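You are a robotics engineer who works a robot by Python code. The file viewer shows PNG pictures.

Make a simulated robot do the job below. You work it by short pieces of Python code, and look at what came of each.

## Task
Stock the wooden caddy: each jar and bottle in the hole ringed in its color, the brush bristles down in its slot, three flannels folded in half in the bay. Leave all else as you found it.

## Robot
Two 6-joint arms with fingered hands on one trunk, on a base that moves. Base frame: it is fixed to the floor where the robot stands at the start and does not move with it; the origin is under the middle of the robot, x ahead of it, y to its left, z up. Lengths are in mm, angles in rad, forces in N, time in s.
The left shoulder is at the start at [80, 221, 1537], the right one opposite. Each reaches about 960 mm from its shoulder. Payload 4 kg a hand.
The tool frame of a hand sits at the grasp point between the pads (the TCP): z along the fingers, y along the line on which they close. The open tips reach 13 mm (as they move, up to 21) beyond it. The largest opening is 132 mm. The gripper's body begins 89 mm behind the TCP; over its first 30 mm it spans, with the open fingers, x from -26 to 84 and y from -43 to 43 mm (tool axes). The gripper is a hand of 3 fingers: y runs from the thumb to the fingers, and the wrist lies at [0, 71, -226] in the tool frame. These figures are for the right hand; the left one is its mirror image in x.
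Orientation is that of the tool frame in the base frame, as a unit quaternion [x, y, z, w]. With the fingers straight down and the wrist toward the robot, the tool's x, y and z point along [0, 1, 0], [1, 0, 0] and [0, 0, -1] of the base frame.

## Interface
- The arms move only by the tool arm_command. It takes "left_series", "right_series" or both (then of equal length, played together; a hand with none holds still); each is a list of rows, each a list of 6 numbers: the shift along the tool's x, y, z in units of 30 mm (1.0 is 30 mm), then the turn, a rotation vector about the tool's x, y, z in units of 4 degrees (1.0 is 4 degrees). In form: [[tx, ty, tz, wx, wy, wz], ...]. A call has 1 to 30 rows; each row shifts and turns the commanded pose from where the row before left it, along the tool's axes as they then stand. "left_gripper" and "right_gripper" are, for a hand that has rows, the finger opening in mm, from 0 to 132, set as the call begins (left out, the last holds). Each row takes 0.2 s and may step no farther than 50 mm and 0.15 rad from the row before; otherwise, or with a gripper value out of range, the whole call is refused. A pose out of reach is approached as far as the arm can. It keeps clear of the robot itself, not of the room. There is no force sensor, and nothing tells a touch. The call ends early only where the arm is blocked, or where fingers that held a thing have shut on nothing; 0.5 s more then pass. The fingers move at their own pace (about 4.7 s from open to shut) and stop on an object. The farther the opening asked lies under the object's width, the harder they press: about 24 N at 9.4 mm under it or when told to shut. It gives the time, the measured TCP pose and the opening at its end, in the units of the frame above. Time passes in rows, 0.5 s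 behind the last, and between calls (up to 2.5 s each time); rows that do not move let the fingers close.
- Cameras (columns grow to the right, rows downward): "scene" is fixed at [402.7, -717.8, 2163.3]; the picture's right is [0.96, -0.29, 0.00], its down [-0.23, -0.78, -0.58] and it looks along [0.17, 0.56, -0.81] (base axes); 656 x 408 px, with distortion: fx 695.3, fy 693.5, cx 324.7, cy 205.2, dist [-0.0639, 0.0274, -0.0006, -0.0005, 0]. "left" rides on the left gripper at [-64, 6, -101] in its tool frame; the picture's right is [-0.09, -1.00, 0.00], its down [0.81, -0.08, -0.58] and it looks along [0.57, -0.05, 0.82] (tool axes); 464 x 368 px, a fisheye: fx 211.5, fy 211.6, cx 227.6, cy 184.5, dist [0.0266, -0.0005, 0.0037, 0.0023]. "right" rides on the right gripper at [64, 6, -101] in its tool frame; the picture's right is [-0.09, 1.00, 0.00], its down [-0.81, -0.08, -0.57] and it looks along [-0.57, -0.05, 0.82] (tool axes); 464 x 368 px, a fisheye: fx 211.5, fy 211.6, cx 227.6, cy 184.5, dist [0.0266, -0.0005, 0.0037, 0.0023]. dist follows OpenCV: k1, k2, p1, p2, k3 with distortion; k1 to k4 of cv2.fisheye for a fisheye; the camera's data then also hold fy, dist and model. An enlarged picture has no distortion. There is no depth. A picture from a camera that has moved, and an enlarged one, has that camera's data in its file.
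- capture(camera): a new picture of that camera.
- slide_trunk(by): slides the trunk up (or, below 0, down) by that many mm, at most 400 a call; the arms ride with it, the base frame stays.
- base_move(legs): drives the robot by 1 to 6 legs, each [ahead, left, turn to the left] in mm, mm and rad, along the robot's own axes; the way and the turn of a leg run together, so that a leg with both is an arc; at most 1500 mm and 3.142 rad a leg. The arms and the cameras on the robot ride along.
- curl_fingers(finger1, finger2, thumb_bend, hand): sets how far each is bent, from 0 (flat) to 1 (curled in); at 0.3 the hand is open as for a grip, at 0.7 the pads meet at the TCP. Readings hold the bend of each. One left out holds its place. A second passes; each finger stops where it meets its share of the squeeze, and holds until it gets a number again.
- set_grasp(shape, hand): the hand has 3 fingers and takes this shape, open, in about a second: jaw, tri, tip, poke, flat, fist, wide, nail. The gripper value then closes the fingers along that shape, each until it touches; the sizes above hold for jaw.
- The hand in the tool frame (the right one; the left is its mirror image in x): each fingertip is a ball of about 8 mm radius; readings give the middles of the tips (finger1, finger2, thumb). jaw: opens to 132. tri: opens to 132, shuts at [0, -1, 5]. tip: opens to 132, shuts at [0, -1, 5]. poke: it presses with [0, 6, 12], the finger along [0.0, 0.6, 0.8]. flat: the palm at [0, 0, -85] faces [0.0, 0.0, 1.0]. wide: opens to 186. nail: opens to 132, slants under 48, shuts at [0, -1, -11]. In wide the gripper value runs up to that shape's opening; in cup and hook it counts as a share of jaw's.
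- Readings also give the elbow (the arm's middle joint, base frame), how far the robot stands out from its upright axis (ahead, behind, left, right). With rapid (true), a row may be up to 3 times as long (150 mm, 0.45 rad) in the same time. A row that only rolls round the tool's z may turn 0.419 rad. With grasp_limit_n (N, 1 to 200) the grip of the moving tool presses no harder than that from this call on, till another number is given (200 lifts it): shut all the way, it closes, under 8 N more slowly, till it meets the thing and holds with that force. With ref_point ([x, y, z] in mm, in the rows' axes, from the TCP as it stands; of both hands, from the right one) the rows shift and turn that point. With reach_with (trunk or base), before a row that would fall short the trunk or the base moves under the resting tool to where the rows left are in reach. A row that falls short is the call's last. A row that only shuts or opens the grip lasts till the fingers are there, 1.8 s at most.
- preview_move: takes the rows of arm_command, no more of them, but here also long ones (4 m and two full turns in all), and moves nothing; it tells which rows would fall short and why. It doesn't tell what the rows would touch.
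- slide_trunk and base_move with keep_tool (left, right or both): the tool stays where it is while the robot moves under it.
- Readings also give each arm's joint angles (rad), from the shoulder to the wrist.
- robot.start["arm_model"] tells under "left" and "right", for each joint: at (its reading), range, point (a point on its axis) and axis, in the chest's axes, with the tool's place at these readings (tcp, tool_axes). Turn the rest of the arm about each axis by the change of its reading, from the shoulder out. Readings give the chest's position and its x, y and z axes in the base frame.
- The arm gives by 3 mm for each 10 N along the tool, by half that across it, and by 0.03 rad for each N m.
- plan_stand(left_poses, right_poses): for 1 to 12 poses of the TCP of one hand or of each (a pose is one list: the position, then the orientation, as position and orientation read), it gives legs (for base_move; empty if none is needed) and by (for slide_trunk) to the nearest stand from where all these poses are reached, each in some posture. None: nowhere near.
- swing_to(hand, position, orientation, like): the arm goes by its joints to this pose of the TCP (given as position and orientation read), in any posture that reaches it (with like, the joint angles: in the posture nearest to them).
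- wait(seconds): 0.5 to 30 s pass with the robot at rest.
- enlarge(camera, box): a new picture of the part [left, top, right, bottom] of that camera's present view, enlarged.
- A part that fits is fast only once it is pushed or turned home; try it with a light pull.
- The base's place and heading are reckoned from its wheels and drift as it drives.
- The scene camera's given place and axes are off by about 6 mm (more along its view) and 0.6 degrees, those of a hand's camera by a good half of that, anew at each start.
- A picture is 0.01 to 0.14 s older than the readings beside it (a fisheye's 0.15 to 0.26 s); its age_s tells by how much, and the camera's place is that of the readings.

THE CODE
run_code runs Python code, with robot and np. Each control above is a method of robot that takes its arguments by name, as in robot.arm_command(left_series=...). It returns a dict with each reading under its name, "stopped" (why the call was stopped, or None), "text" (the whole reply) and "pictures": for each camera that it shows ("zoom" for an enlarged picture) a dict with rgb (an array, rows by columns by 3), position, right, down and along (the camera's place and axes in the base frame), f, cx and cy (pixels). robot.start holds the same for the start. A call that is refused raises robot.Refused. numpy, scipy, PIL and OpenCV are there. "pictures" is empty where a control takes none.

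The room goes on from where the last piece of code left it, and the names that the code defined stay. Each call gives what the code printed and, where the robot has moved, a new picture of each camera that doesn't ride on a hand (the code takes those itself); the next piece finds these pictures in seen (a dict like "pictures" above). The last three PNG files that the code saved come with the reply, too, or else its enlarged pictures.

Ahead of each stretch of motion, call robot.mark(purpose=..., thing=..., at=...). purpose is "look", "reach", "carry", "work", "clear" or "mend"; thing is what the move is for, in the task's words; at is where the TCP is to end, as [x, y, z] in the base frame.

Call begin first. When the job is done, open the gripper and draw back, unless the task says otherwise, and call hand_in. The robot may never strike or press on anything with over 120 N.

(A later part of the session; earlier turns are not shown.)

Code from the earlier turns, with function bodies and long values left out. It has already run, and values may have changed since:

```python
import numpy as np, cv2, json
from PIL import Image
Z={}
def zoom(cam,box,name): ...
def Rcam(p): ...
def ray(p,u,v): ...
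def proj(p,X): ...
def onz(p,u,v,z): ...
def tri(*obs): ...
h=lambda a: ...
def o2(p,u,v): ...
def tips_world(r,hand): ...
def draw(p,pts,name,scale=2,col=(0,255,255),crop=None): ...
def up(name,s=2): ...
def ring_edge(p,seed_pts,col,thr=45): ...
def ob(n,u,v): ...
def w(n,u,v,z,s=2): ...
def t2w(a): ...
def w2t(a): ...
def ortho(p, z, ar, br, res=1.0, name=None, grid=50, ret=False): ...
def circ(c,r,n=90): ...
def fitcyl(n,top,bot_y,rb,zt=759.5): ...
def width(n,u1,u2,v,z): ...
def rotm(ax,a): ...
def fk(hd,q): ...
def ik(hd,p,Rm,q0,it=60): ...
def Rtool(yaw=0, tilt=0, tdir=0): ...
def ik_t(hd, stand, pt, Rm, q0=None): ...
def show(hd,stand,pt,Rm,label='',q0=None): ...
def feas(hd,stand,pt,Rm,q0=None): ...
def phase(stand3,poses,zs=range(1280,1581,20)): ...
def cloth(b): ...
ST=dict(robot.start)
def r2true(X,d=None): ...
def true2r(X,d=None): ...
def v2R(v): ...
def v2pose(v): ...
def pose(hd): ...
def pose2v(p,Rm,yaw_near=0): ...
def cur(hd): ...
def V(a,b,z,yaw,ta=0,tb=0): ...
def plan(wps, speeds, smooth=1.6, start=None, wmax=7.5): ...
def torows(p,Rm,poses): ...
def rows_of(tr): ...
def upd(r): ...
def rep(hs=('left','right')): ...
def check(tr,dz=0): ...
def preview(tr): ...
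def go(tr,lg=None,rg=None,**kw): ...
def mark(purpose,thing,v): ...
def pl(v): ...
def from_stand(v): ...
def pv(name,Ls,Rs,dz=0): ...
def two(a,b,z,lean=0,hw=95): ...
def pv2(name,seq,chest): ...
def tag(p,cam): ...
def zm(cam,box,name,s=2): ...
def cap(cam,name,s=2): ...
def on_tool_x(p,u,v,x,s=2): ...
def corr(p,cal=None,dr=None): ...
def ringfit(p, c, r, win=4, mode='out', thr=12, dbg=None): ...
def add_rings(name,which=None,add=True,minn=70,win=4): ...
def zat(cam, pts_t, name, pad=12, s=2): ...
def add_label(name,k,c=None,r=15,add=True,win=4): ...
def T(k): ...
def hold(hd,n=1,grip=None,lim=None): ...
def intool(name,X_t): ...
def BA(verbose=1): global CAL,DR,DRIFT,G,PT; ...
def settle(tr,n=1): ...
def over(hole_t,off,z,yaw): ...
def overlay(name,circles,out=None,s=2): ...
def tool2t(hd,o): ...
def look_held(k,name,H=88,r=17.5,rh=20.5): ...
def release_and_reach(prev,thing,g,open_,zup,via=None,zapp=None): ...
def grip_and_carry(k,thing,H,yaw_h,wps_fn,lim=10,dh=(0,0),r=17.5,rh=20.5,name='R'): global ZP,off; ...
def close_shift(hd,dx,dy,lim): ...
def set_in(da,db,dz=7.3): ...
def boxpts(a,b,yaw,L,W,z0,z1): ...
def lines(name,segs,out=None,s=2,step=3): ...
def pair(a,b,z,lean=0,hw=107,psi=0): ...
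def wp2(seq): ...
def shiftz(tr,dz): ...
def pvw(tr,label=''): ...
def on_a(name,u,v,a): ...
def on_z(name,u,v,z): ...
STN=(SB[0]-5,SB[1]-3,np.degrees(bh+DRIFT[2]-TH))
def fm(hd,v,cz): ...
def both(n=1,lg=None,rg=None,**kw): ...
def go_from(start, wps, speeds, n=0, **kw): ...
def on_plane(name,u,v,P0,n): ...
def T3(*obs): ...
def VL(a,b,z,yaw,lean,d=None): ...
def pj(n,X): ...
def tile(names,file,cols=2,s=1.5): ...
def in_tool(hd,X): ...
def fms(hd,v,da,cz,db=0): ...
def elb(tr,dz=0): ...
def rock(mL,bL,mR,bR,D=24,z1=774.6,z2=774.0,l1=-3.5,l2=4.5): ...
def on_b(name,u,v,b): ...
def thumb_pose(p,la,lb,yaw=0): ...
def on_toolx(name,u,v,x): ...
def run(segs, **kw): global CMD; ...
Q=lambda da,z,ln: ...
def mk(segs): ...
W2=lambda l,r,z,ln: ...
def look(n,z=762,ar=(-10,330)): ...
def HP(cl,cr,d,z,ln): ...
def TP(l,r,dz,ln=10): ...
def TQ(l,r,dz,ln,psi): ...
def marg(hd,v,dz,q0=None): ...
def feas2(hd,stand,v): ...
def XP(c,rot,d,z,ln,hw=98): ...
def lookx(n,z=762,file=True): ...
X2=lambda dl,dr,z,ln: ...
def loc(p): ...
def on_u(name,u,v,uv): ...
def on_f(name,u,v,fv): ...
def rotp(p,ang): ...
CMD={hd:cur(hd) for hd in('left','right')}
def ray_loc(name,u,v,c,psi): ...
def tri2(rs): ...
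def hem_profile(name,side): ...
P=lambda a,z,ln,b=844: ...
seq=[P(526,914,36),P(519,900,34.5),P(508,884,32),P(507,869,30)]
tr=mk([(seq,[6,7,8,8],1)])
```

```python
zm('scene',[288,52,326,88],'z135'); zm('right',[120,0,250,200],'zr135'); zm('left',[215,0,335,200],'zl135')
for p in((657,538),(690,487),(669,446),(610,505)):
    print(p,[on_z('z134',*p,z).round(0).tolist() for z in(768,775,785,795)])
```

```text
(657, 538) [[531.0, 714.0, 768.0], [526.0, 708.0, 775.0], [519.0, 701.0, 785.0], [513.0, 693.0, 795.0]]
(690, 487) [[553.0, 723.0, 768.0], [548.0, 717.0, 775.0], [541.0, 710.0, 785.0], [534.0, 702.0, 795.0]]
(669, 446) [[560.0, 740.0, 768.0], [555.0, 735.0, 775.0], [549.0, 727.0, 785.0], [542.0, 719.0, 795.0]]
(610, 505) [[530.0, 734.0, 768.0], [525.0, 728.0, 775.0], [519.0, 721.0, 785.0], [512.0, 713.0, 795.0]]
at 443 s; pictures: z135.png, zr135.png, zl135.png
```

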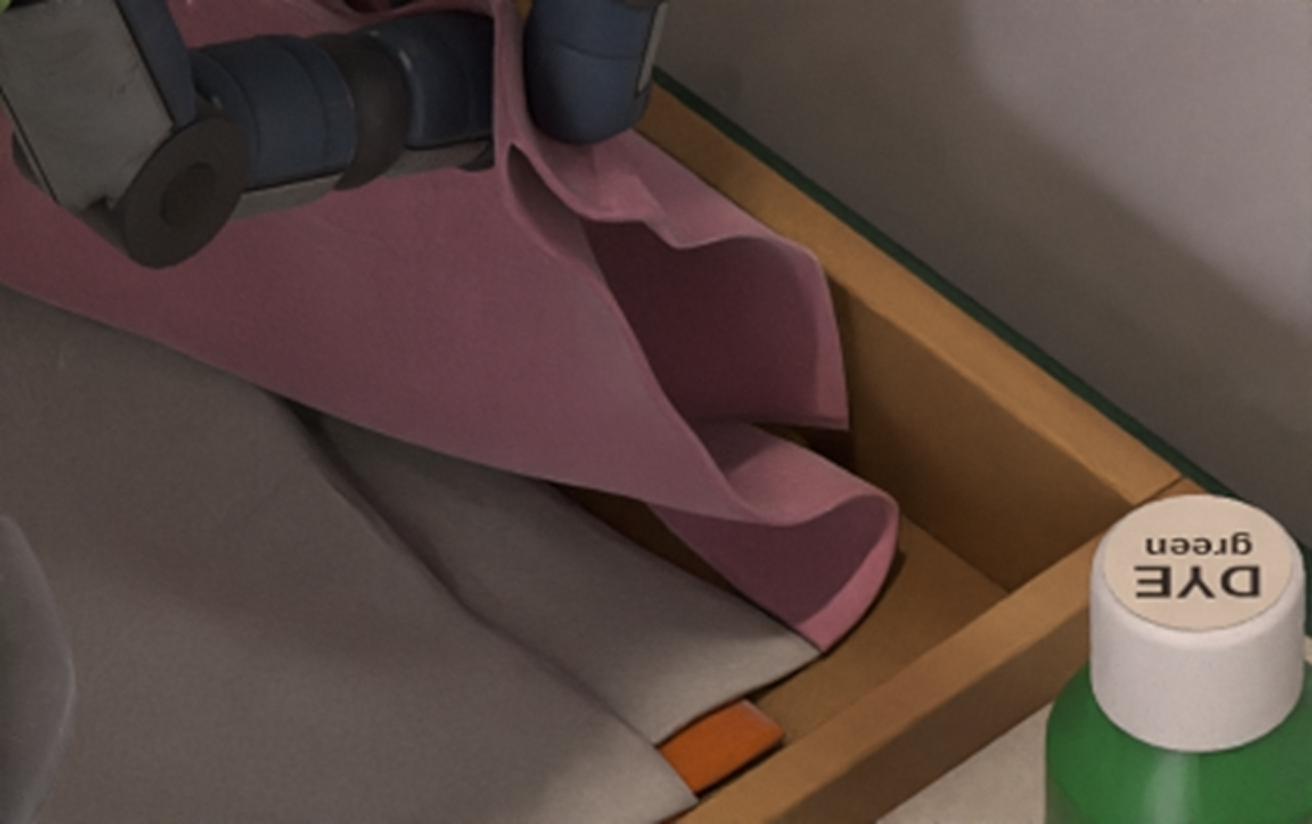

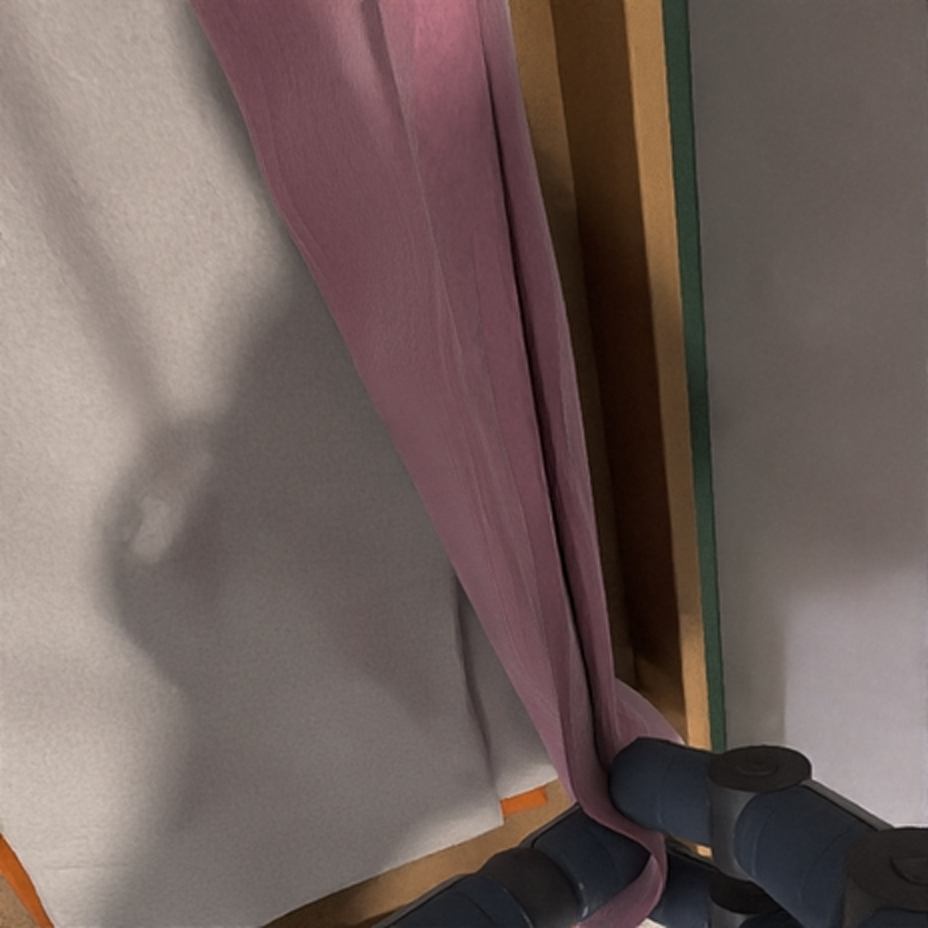

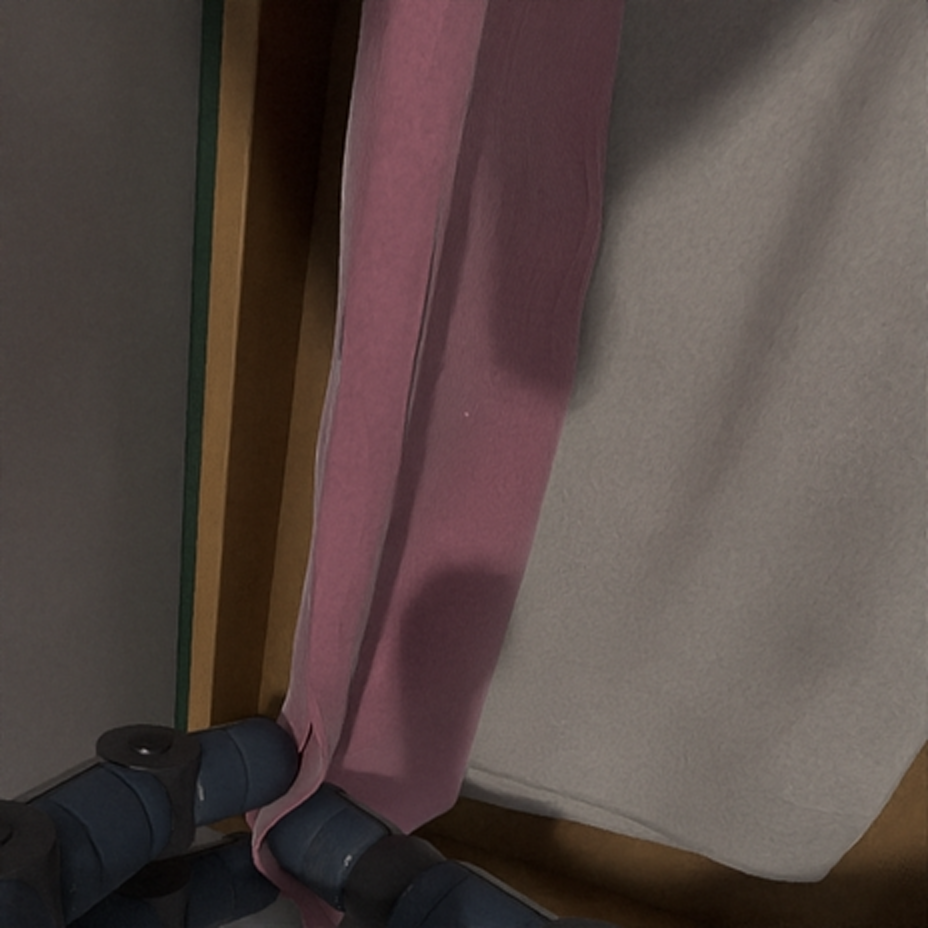

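```python
def PP(l,r,b=844):
    L=V(l[0],b+99.5,l[1],0,l[2],0);R=V(r[0],b-99.5,r[1],0,r[2],0)
    d=np.linalg.norm(L[:3]-R[:3]); 
    hw=np.sqrt(199**2-(L[0]-R[0])**2-(L[2]-R[2])**2)/2; L[1]=b+hw; R[1]=b-hw
    return L,R
seq=[PP((506,881,31),(508,890,31)),PP((504,892,32),(507,906,32)),PP((498,892,32),(496,902,32)),PP((495,888,31),(490,895,31))]
mark('mend','pink flannel',seq[-1][1])
tr=mk([(seq,[12,10,6,5],0)]); check(tr)
if pvw(tr):
    r=run([(seq,[12,10,6,5],0)])
    rep()
    zm('scene',[282,44,328,90],'z136')
    cap('left','L136',0); cap('right','R136',0); tile(['L136','R136'],'t136.png')
```

```text
check left rows 9 err 0.0 margin (np.float64(0.07), 4, 7) end q [ 0.42  0.33  1.46 -0.07 -1.94 -0.45] wrist max a 454 b 943 elbow min z 1079
 check right rows 9 err 823.8 margin (np.float64(0.0), 2, 1) end q [-0.77  0.85  0.62  2.86  1.77  3.  ] wrist max a 481 b 862 elbow min z 1201
 every row is in reach
  miss left [ 0.3 -1.3  0.4 -0.1  0.3 -0.3]
  miss right [-0.8 -1.3  0.6 -0.1  0.1 -0.1]
9 rows, stopped: None
left [495.3 942.1 888.4  -0.1  31.3  -0.3] grip 3.9 q [ 0.43  0.32  1.49 -0.07 -1.94 -0.45] tips [[-12.6, -1.8, 4.0], [11.6, -1.4, 2.1], [0.4, -14.4, 2.0]]
right [489.2 743.3 895.6  -0.1  31.1  -0.1] grip 0.0 q [-0.79  0.78  0.74  0.11 -1.63  0.79] tips [[11.7, 1.7, 3.8], [-11.7, 1.5, 5.9], [-0.6, -8.2, 4.0]]
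chest z 1421.4 t 445.9
at 446 s; pictures: scene, z136.png, t136.png
```

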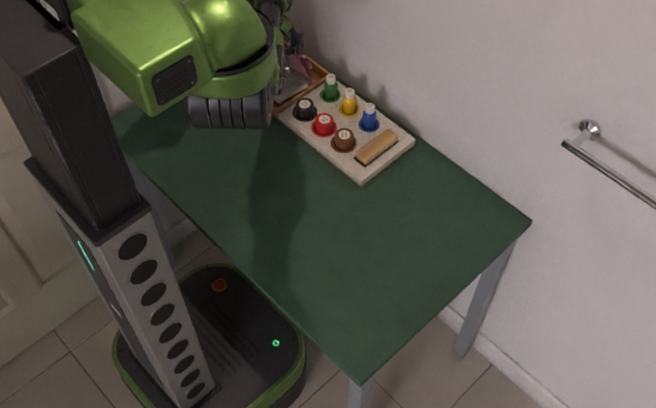

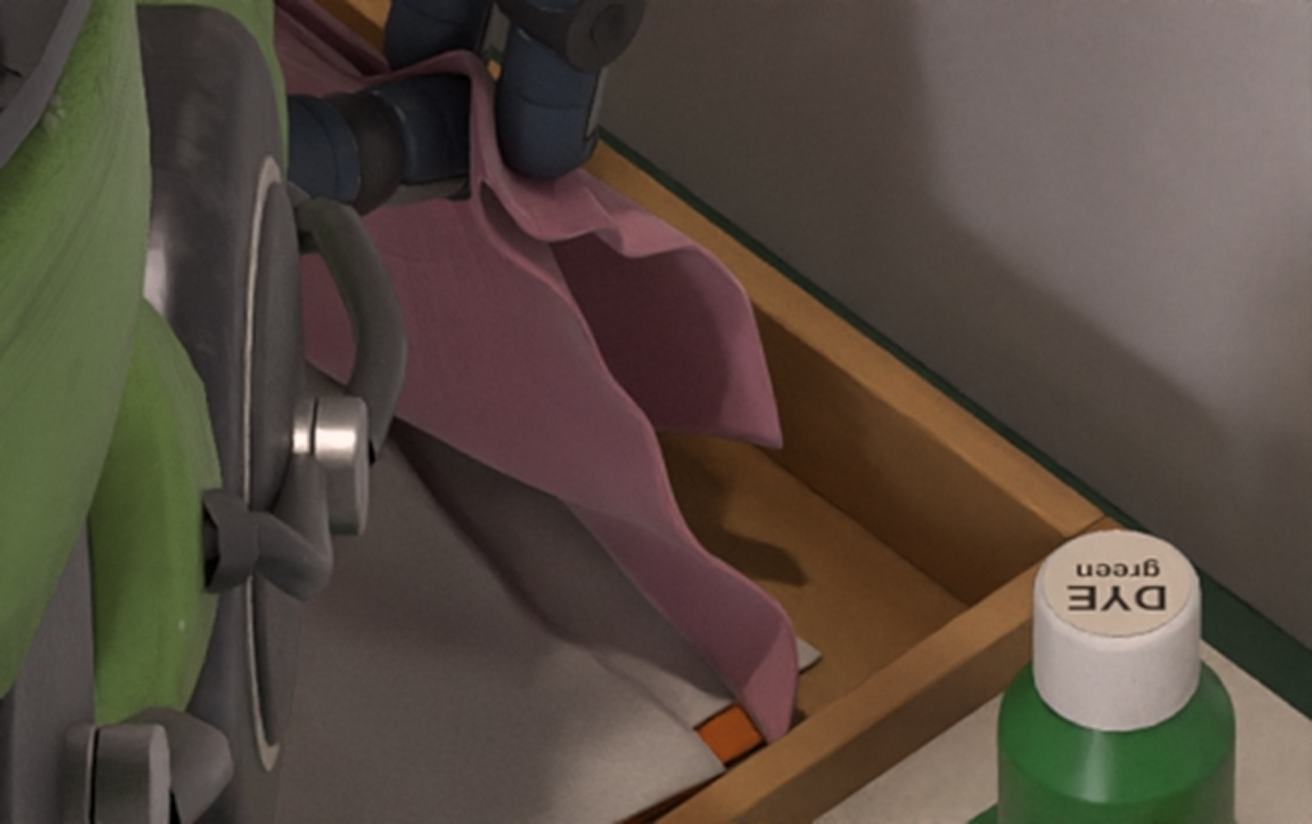

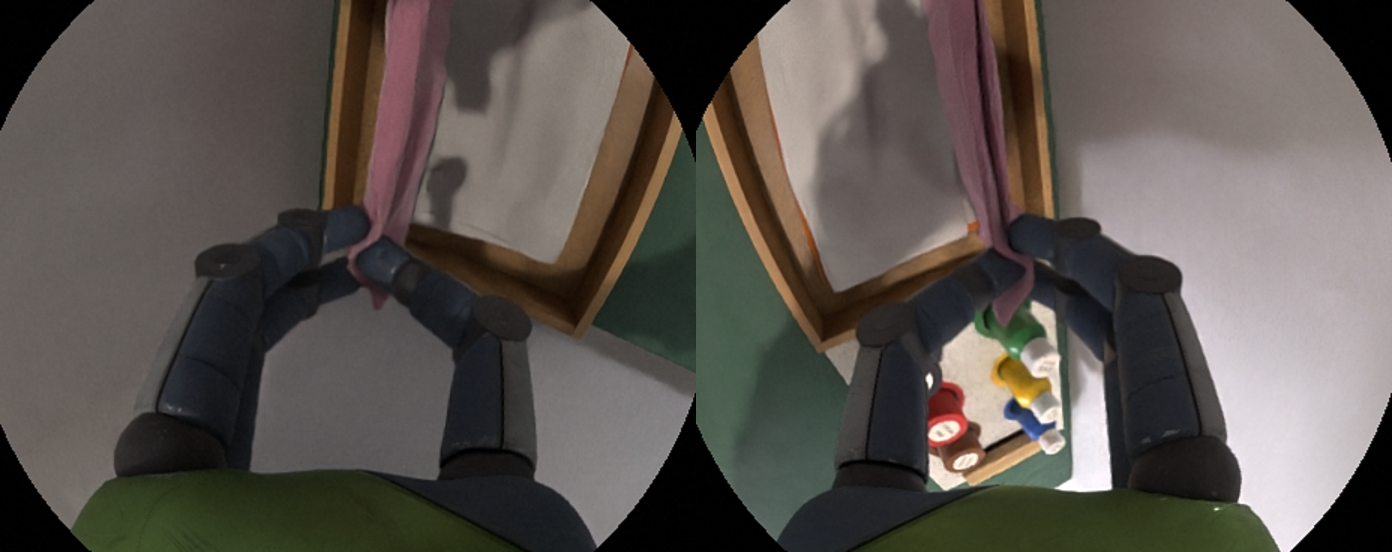

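```python
for p in((778,741),(793,630),(690,540),(570,505),(680,630),(781,446),(400,420)):
    print(p,[on_z('z136',*p,z).round(0).tolist() for z in(768,775,785,795,805)])
zm('right',[125,90,245,210],'zr136'); zm('left',[215,80,335,200],'zl136')
a1=ortho(Z['L136'],776,(450,570),(835,1005),0.25,'oL.png',grid=10);a2=ortho(Z['R136'],776,(450,570),(675,845),0.25,'oR.png',grid=10)
Image.fromarray(np.hstack([np.array(Image.open('oL.png')),np.array(Image.open('oR.png'))])).save('oLR.png')
up('zr136',2);up('zl136',2);Image.open('oLR.png').save('oLR.png')
```

```text
(778, 741) [[513.0, 703.0, 768.0], [509.0, 698.0, 775.0], [502.0, 691.0, 785.0], [495.0, 683.0, 795.0], [489.0, 676.0, 805.0]]
(793, 630) [[531.0, 720.0, 768.0], [527.0, 715.0, 775.0], [520.0, 707.0, 785.0], [513.0, 699.0, 795.0], [507.0, 692.0, 805.0]]
(690, 540) [[533.0, 746.0, 768.0], [528.0, 740.0, 775.0], [522.0, 733.0, 785.0], [515.0, 725.0, 795.0], [508.0, 717.0, 805.0]]
(570, 505) [[525.0, 765.0, 768.0], [520.0, 759.0, 775.0], [513.0, 751.0, 785.0], [507.0, 744.0, 795.0], [500.0, 736.0, 805.0]]
(680, 630) [[518.0, 732.0, 768.0], [514.0, 727.0, 775.0], [507.0, 719.0, 785.0], [501.0, 711.0, 795.0], [494.0, 704.0, 805.0]]
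(781, 446) [[558.0, 751.0, 768.0], [553.0, 746.0, 775.0], [546.0, 738.0, 785.0], [539.0, 730.0, 795.0], [532.0, 723.0, 805.0]]
(400, 420) [[518.0, 798.0, 768.0], [513.0, 792.0, 775.0], [507.0, 784.0, 785.0], [500.0, 776.0, 795.0], [493.0, 768.0, 805.0]]
at 446 s; pictures: zr136.png, zl136.png, oLR.png
```

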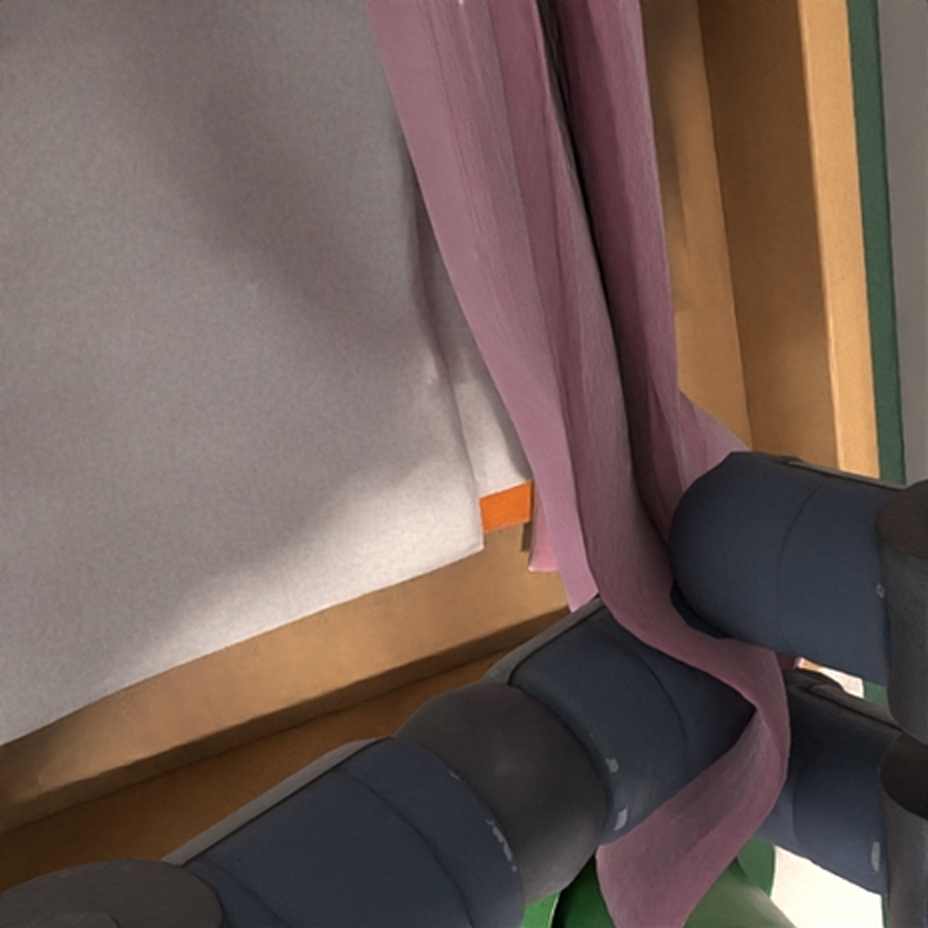

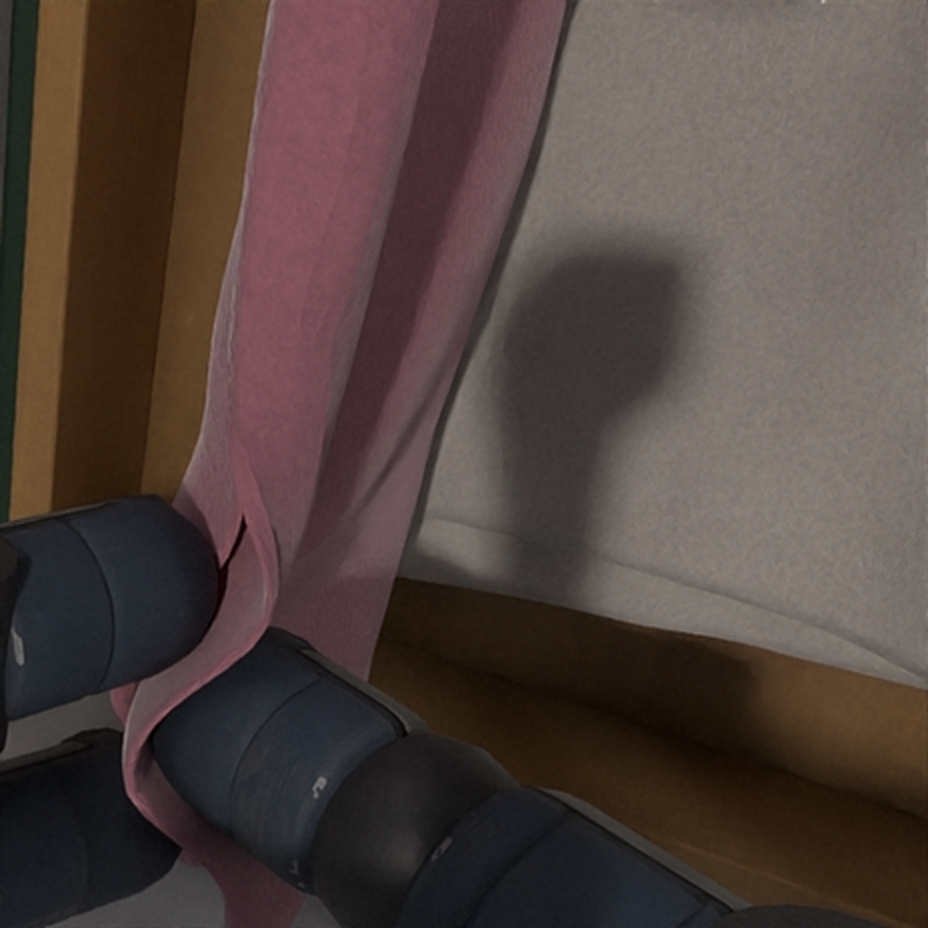

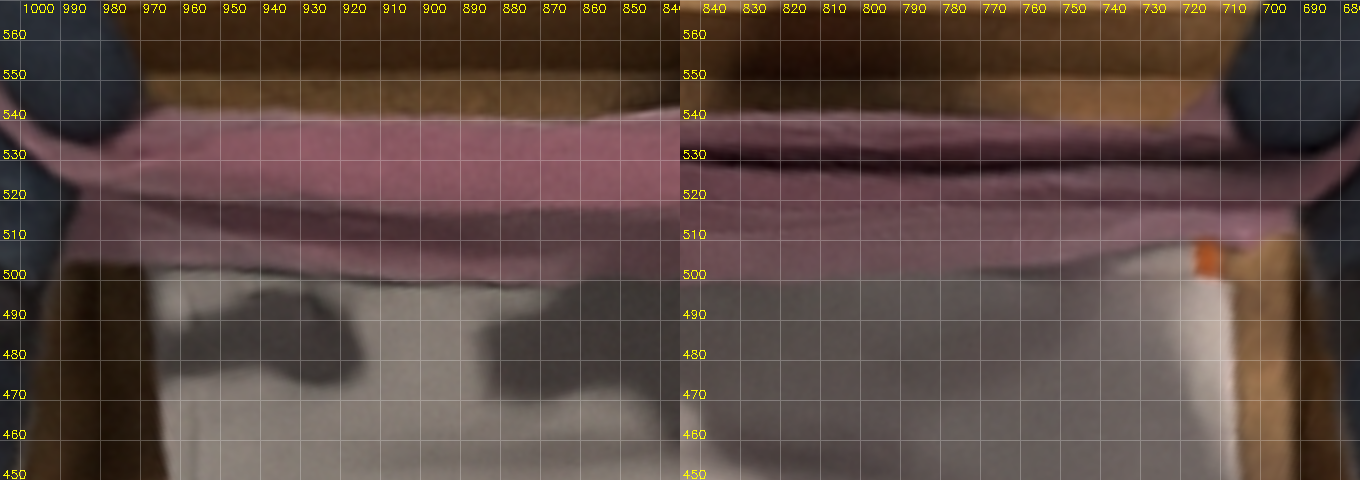

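```python
seq=[PP((486,883,30),(474,888,30)),PP((478,878,29),(459,878,29))]
mark('mend','pink flannel',seq[-1][1])
tr=mk([(seq,[9,9],0)]); check(tr)
if pvw(tr):
    r=run([(seq,[9,9],0)])
    rep()
    zm('scene',[276,50,326,96],'z137')
    cap('left','L137',0); cap('right','R137',0); tile(['L137','R137'],'t137.png')
```

```text
check left rows 5 err 0.0 margin (np.float64(0.05), 4, 4) end q [ 0.43  0.31  1.47 -0.09 -1.95 -0.46] wrist max a 438 b 943 elbow min z 1075
 check right rows 5 err 0.0 margin (np.float64(0.37), 4, 4) end q [-0.81  0.74  0.76  0.14 -1.63  0.81] wrist max a 431 b 745 elbow min z 1171
 every row is in reach
  miss left [-0.1 -0.9  0.9 -0.1  0.1  0.1]
  miss right [-0.8 -1.7  0.4 -0.1  0.2 -0. ]
5 rows, stopped: None
left [477.9 942.2 878.9  -0.1  29.1   0.1] grip 3.9 q [ 0.43  0.29  1.5  -0.09 -1.96 -0.46] tips [[-12.6, -1.8, 4.0], [11.6, -1.4, 2.1], [0.4, -14.4, 2.0]]
right [458.2 743.3 878.4  -0.1  29.2  -0. ] grip 0.0 q [-0.81  0.71  0.82  0.14 -1.66  0.82] tips [[11.7, 1.7, 3.8], [-11.7, 1.5, 5.9], [-0.6, -8.2, 4.0]]
chest z 1421.4 t 447.5
at 448 s; pictures: scene, z137.png, t137.png
```

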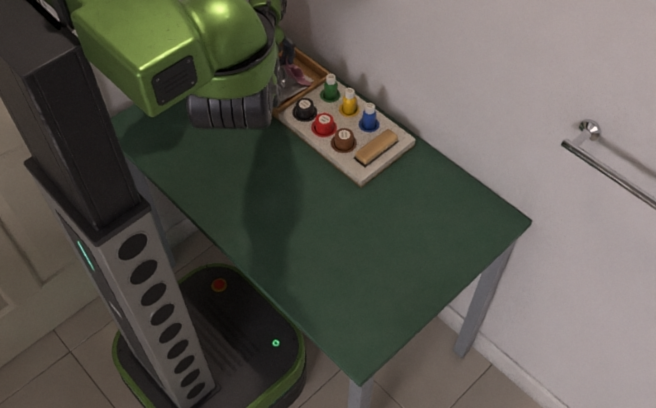

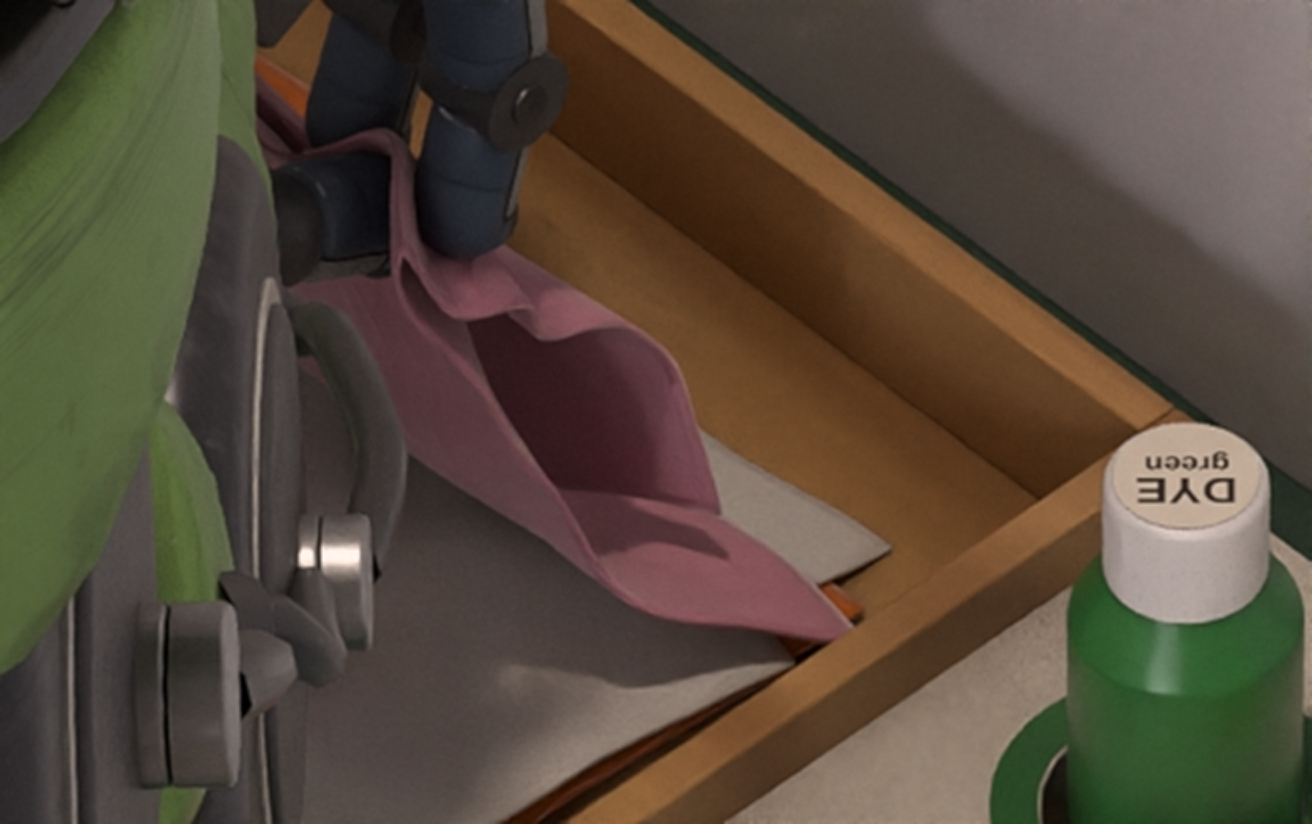

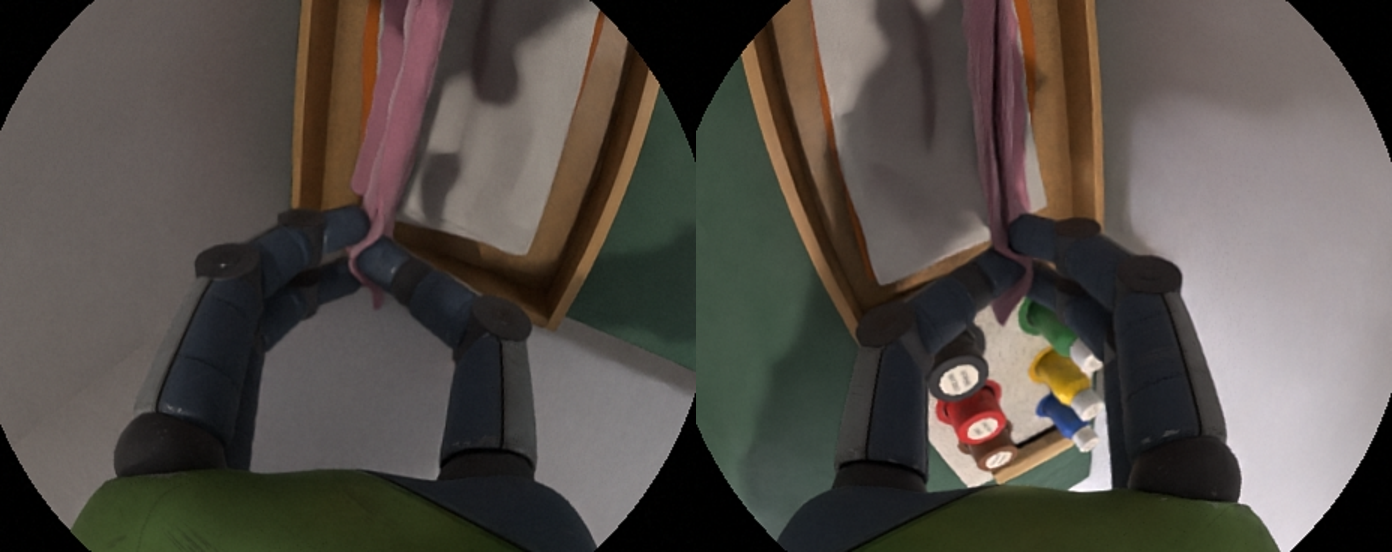

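```python
for p in((851,628),(780,550),(722,516)):
    print(p,[on_z('z137',*p,z).round(0).tolist() for z in(770,775,785,795)])
zm('right',[165,0,255,170],'zr137'); zm('left',[215,0,315,170],'zl137')
ortho(Z['zl137'],776,(450,570),(835,1005),0.25,'oL.png',grid=10);ortho(Z['zr137'],776,(450,570),(675,845),0.25,'oR.png',grid=10)
Image.fromarray(np.hstack([np.array(Image.open('oL.png')),np.array(Image.open('oR.png'))])).save('oLR.png')
up('zr137',2);up('zl137',2);Image.open('oLR.png').save('oLR.png')
```

```text
(851, 628) [[513.0, 703.0, 770.0], [510.0, 699.0, 775.0], [503.0, 692.0, 785.0], [496.0, 684.0, 795.0]]
(780, 550) [[516.0, 723.0, 770.0], [513.0, 719.0, 775.0], [506.0, 712.0, 785.0], [500.0, 704.0, 795.0]]
(722, 516) [[515.0, 735.0, 770.0], [512.0, 731.0, 775.0], [505.0, 723.0, 785.0], [498.0, 716.0, 795.0]]
at 448 s; pictures: zr137.png, zl137.png, oLR.png
```

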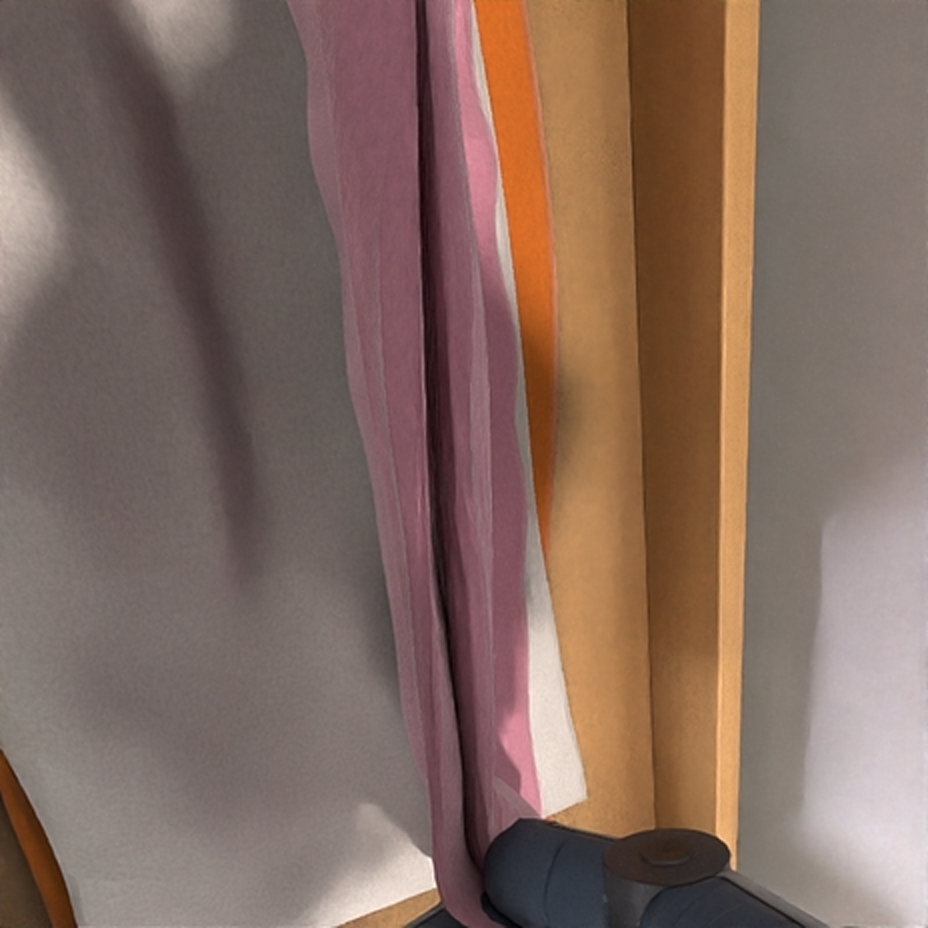

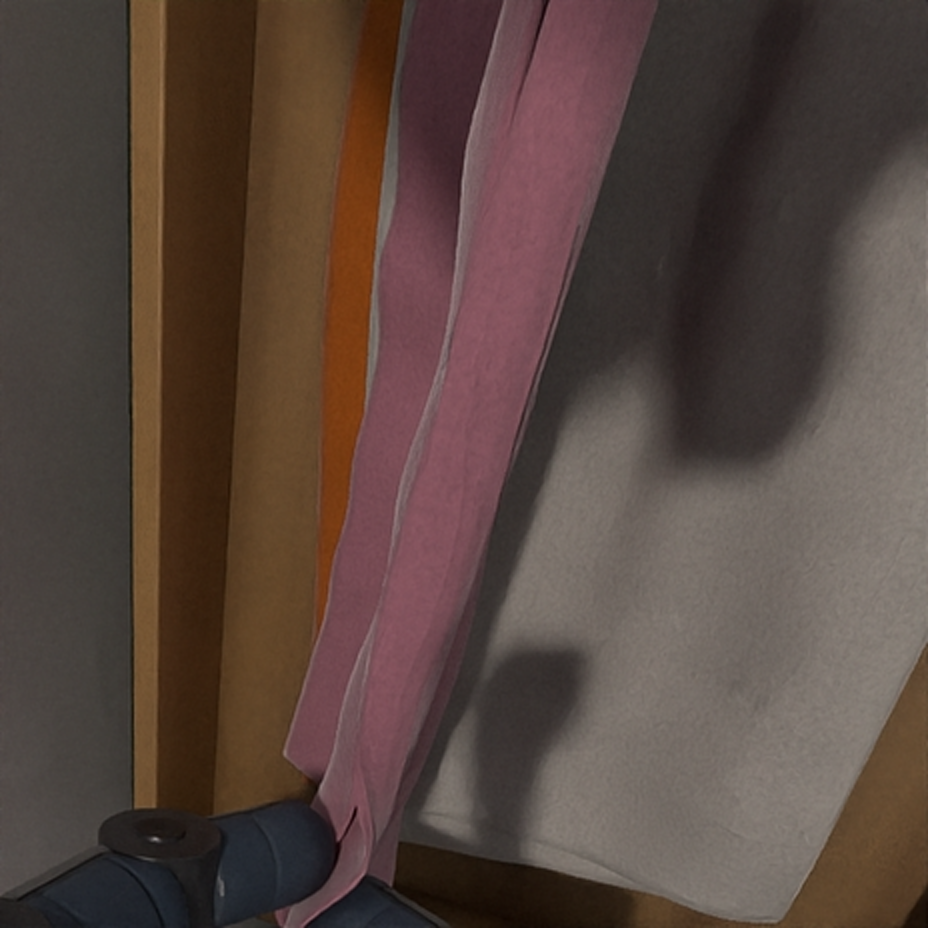

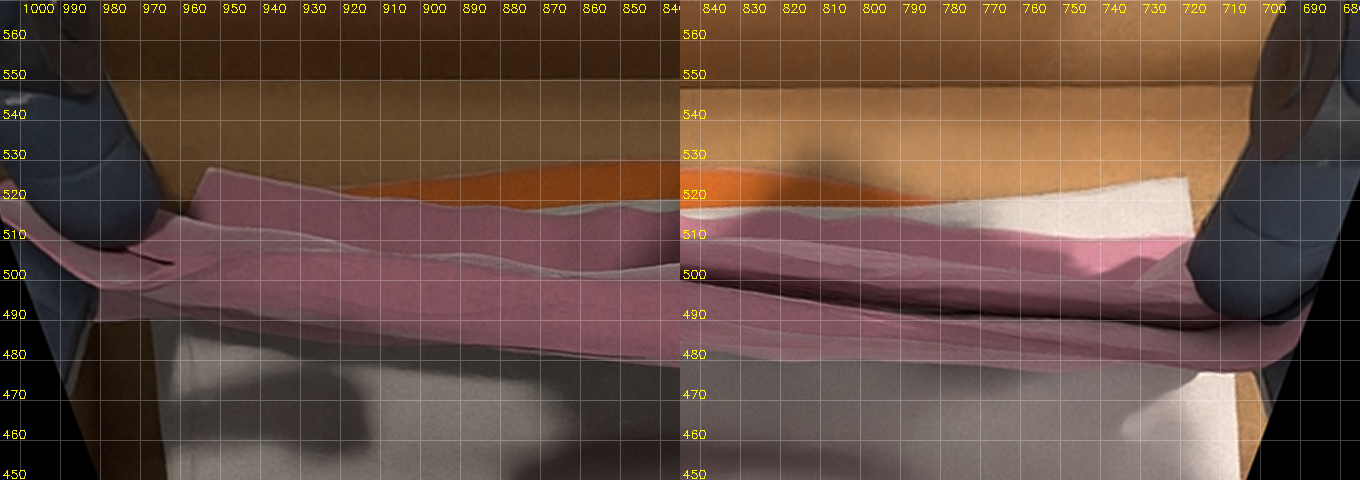

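```python
k=on_b('z134',397,350,732); e=on_b('z134',388,380,732); print(k,e)
tc=np.array([506.9,743.2,869.3]); Rm=v2R(V(506.9,743.2,869.3,0,30,0)); kt=Rm.T@(k-tc); print('knuckle tool',kt, 'r',np.linalg.norm(k-e))
for ln in(14,18,22,26):
    d=v2R(V(0,0,0,0,ln,0))@kt; print(ln,d.round(1))
for ln in(14,16,18,20,22):
    v=PP((431,805,ln),(421,808,ln)); print(ln,[feas2(hd,(STN[0],STN[1],0.35,1421),vv)[:2] for hd,vv in zip(('left','right'),v)])
for v in (PP((497,869,29),(484,869,29)),PP((478,852,27),(465,852,27)),PP((455,830,25),(442,830,25)),PP((438,813,22),(425,813,22))):
    print([feas2(hd,(STN[0],STN[1],0.35,1421),vv)[:2] for hd,vv in zip(('left','right'),v)])
```

```text
[449.87 732.   884.3 ] [445.85 732.   875.43]
knuckle tool [-11.2  -41.89 -41.51] r 9.745526792193155
14 [-50.7 -11.2  30.1]
18 [-52.7 -11.2  26.5]
22 [-54.4 -11.2  22.8]
26 [-55.8 -11.2  18.9]
14 [(0.04, 4), (np.float64(-0.1), 2)]
16 [(0.06, 4), (np.float64(-0.08), 2)]
18 [(0.08, 4), (np.float64(-0.06), 2)]
20 [(0.1, 4), (np.float64(-0.02), 2)]
22 [(0.13, 4), (np.float64(-0.0), 2)]
[(0.1, 4), (0.43, 2)]
[(0.1, 4), (0.43, 2)]
[(0.12, 4), (0.4, 2)]
[(0.11, 4), (0.18, 2)]
at 448 s; pictures: none, as the robot has not moved
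```

```python
s1=[PP((496,877,29.5),(482,877,29.5)),PP((497,869,29),(484,869,29))]
s2=[PP((492,862,28.5),(479,862,28.5)),PP((479,850,27.5),(466,850,27.5)),PP((459,831,26),(446,831,26)),PP((446,819,25),(433,819,25))]
mark('work','pink flannel',s2[-1][1])
segs=[(s1,[10,6],1),(s2,[7,9,9,8],0)]
tr=mk(segs); check(tr)
if pvw(tr):
    r=run(segs)
    rep()
    zm('scene',[270,56,324,104],'z138')
    zm('right',[165,0,295,190],'zr138',0); zm('left',[175,0,305,190],'zl138',0)
    cap('left','L138',0); cap('right','R138',0); tile(['L138','R138'],'t138.png')
    ortho(Z['zl138'],778,(420,570),(835,1005),0.25,'oL.png',grid=10);ortho(Z['zr138'],778,(420,570),(675,845),0.25,'oR.png',grid=10)
    Image.fromarray(np.hstack([np.array(Image.open('oL.png')),np.array(Image.open('oR.png'))])).save('oLR.png')
    up('z138',2); tile(['L138','R138'],'t138.png'); Image.open('oLR.png').save('oLR.png')
```

```text
check left rows 16 err 0.0 margin (np.float64(0.06), 4, 0) end q [ 0.45  0.26  1.37 -0.12 -1.87 -0.47] wrist max a 449 b 943 elbow min z 1069
 check right rows 16 err 0.0 margin (np.float64(0.39), 4, 0) end q [-0.82  0.81  0.46  0.19 -1.45  0.78] wrist max a 436 b 745 elbow min z 1175
 every row is in reach
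  miss left [ 0.3 -1.1  0.9 -0.1  0.3  0. ]
  miss right [-0.3 -1.2  0.3  0.   0.2 -0.1]
16 rows, stopped: None
left [446.3 942.2 819.9  -0.1  25.3   0. ] grip 3.9 q [ 0.45  0.25  1.4  -0.12 -1.87 -0.47] tips [[-12.6, -1.8, 4.0], [11.6, -1.4, 2.1], [0.4, -14.4, 2.0]]
right [432.7 743.5 819.3   0.   25.2  -0.1] grip 0.0 q [-0.83  0.77  0.55  0.19 -1.49  0.8 ] tips [[11.7, 1.7, 3.8], [-11.7, 1.5, 5.9], [-0.6, -8.2, 4.0]]
chest z 1421.4 t 451.1
at 451 s; pictures: scene, z138.png, t138.png, oLR.png
```

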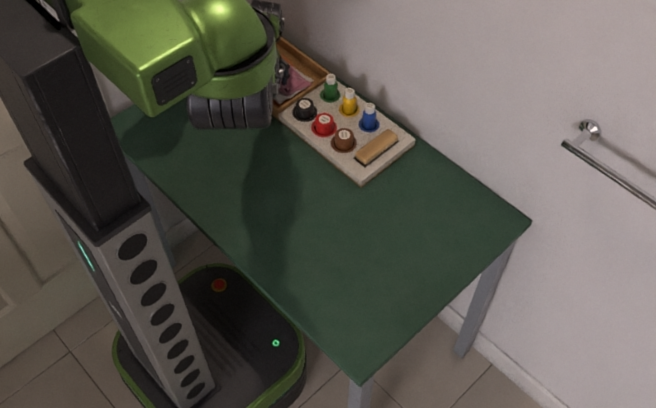

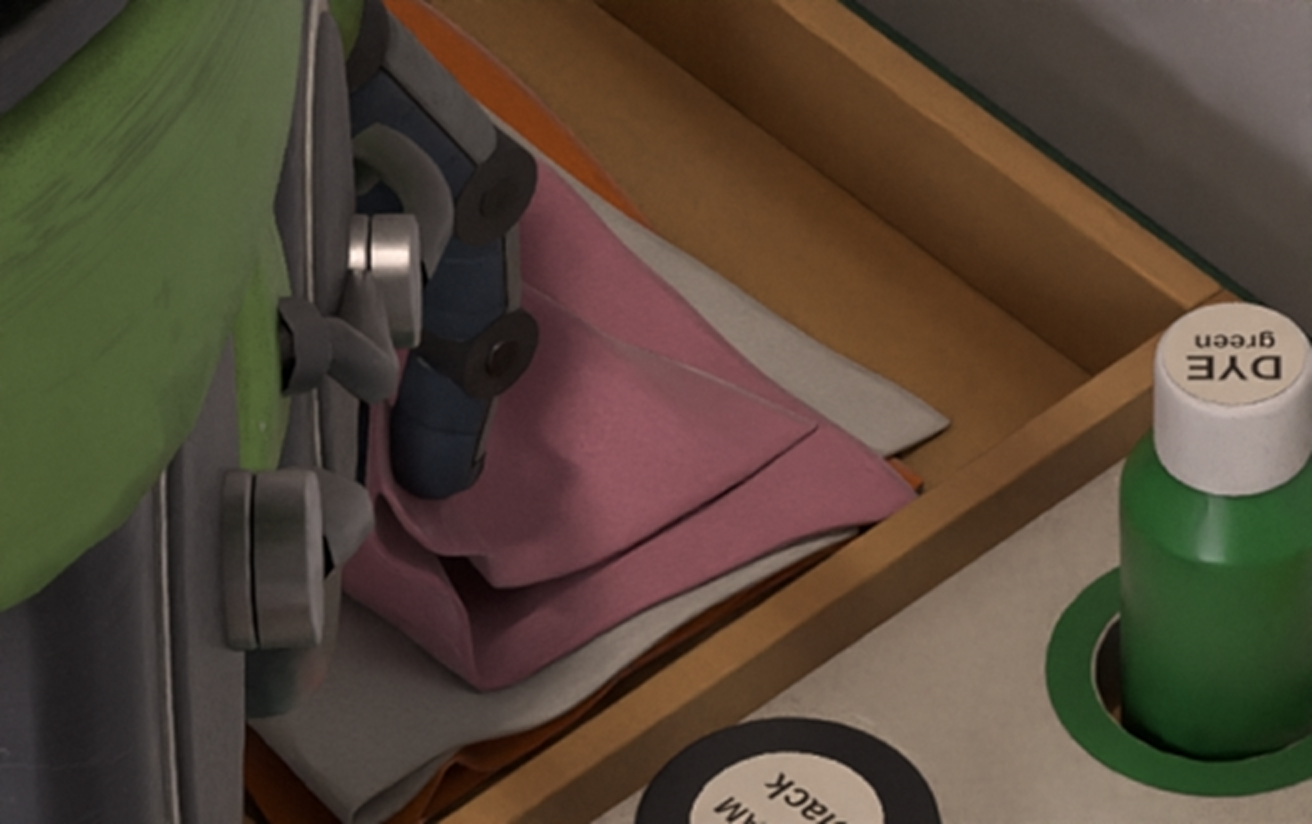

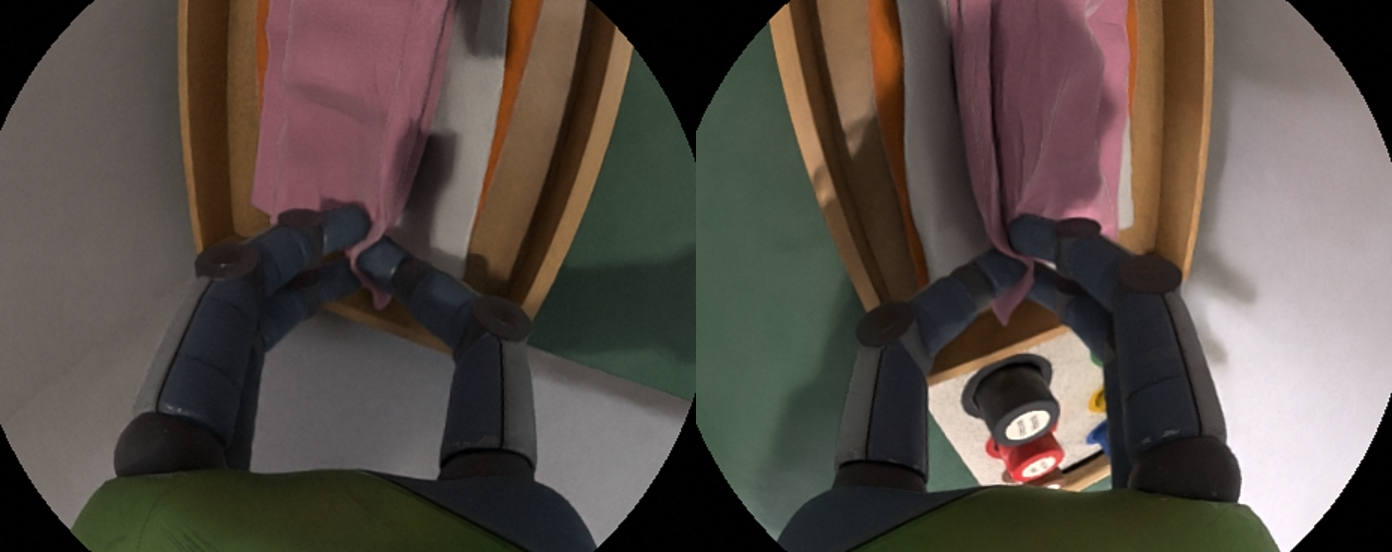

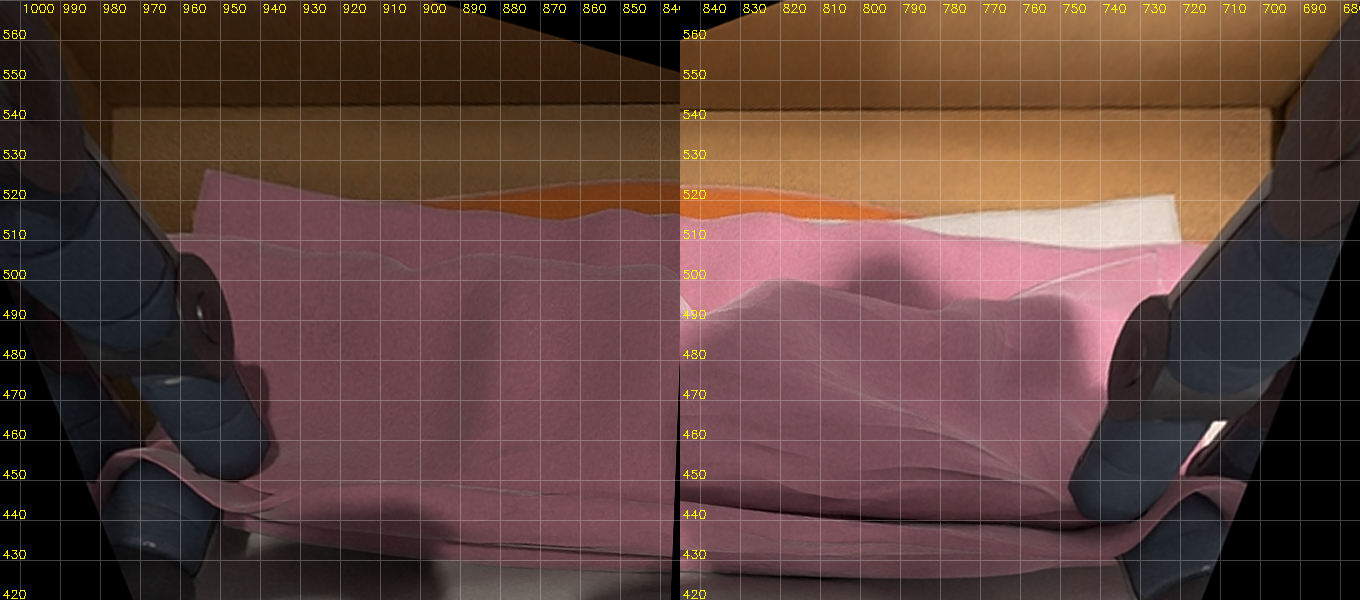

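```python
s2=[PP((437,809,24.5),(425,810,25)),PP((431,801,24),(420,803,25))]
mark('work','pink flannel',s2[-1][1])
segs=[(s2,[7,6],0)]
tr=mk(segs); check(tr)
rel=[([PP((430.5,801.5,24),(419.5,803.5,25))],[0.4],0),([PP((420,809,25),(409,813,26)),PP((407,824,27),(397,828,28)),PP((385,870,33),(380,870,33))],[3.6,9,20],0)]
if pvw(tr):
    r=run(segs)
    rep()
    zm('scene',[262,60,322,112],'z139')
    cap('left','L139',0); cap('right','R139',0); tile(['L139','R139'],'t139.png')
    ortho(Z['L139'],778,(370,570),(835,1005),0.3,'oL.png',grid=10);ortho(Z['R139'],778,(370,570),(675,845),0.3,'oR.png',grid=10)
    Image.fromarray(np.hstack([np.array(Image.open('oL.png')),np.array(Image.open('oR.png'))])).save('oLR.png')
    up('z139',2); tile(['L139','R139'],'t139.png'); Image.open('oLR.png').save('oLR.png')
```

```text
check left rows 5 err 0.0 margin (np.float64(0.14), 4, 0) end q [ 0.46  0.24  1.35 -0.13 -1.84 -0.48] wrist max a 413 b 943 elbow min z 1066
 check right rows 5 err 0.0 margin (np.float64(0.4), 2, 4) end q [-0.84  0.8   0.43  0.2  -1.41  0.79] wrist max a 400 b 745 elbow min z 1187
 every row is in reach
  miss left [ 0.3 -1.1  1.3 -0.2  0.2  0. ]
  miss right [-0.4 -1.   0.7  0.   0.2 -0.1]
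5 rows, stopped: None
left [431.3 942.3 802.3  -0.2  24.2   0. ] grip 3.9 q [ 0.46  0.23  1.38 -0.13 -1.85 -0.48] tips [[-12.6, -1.8, 4.0], [11.6, -1.4, 2.1], [0.4, -14.4, 2.0]]
right [419.6 743.6 803.7   0.   25.2  -0.1] grip 0.0 q [-0.84  0.75  0.54  0.19 -1.46  0.81] tips [[11.7, 1.7, 3.8], [-11.7, 1.5, 5.9], [-0.6, -8.2, 4.0]]
chest z 1421.4 t 452.8
at 453 s; pictures: scene, z139.png, t139.png, oLR.png
```

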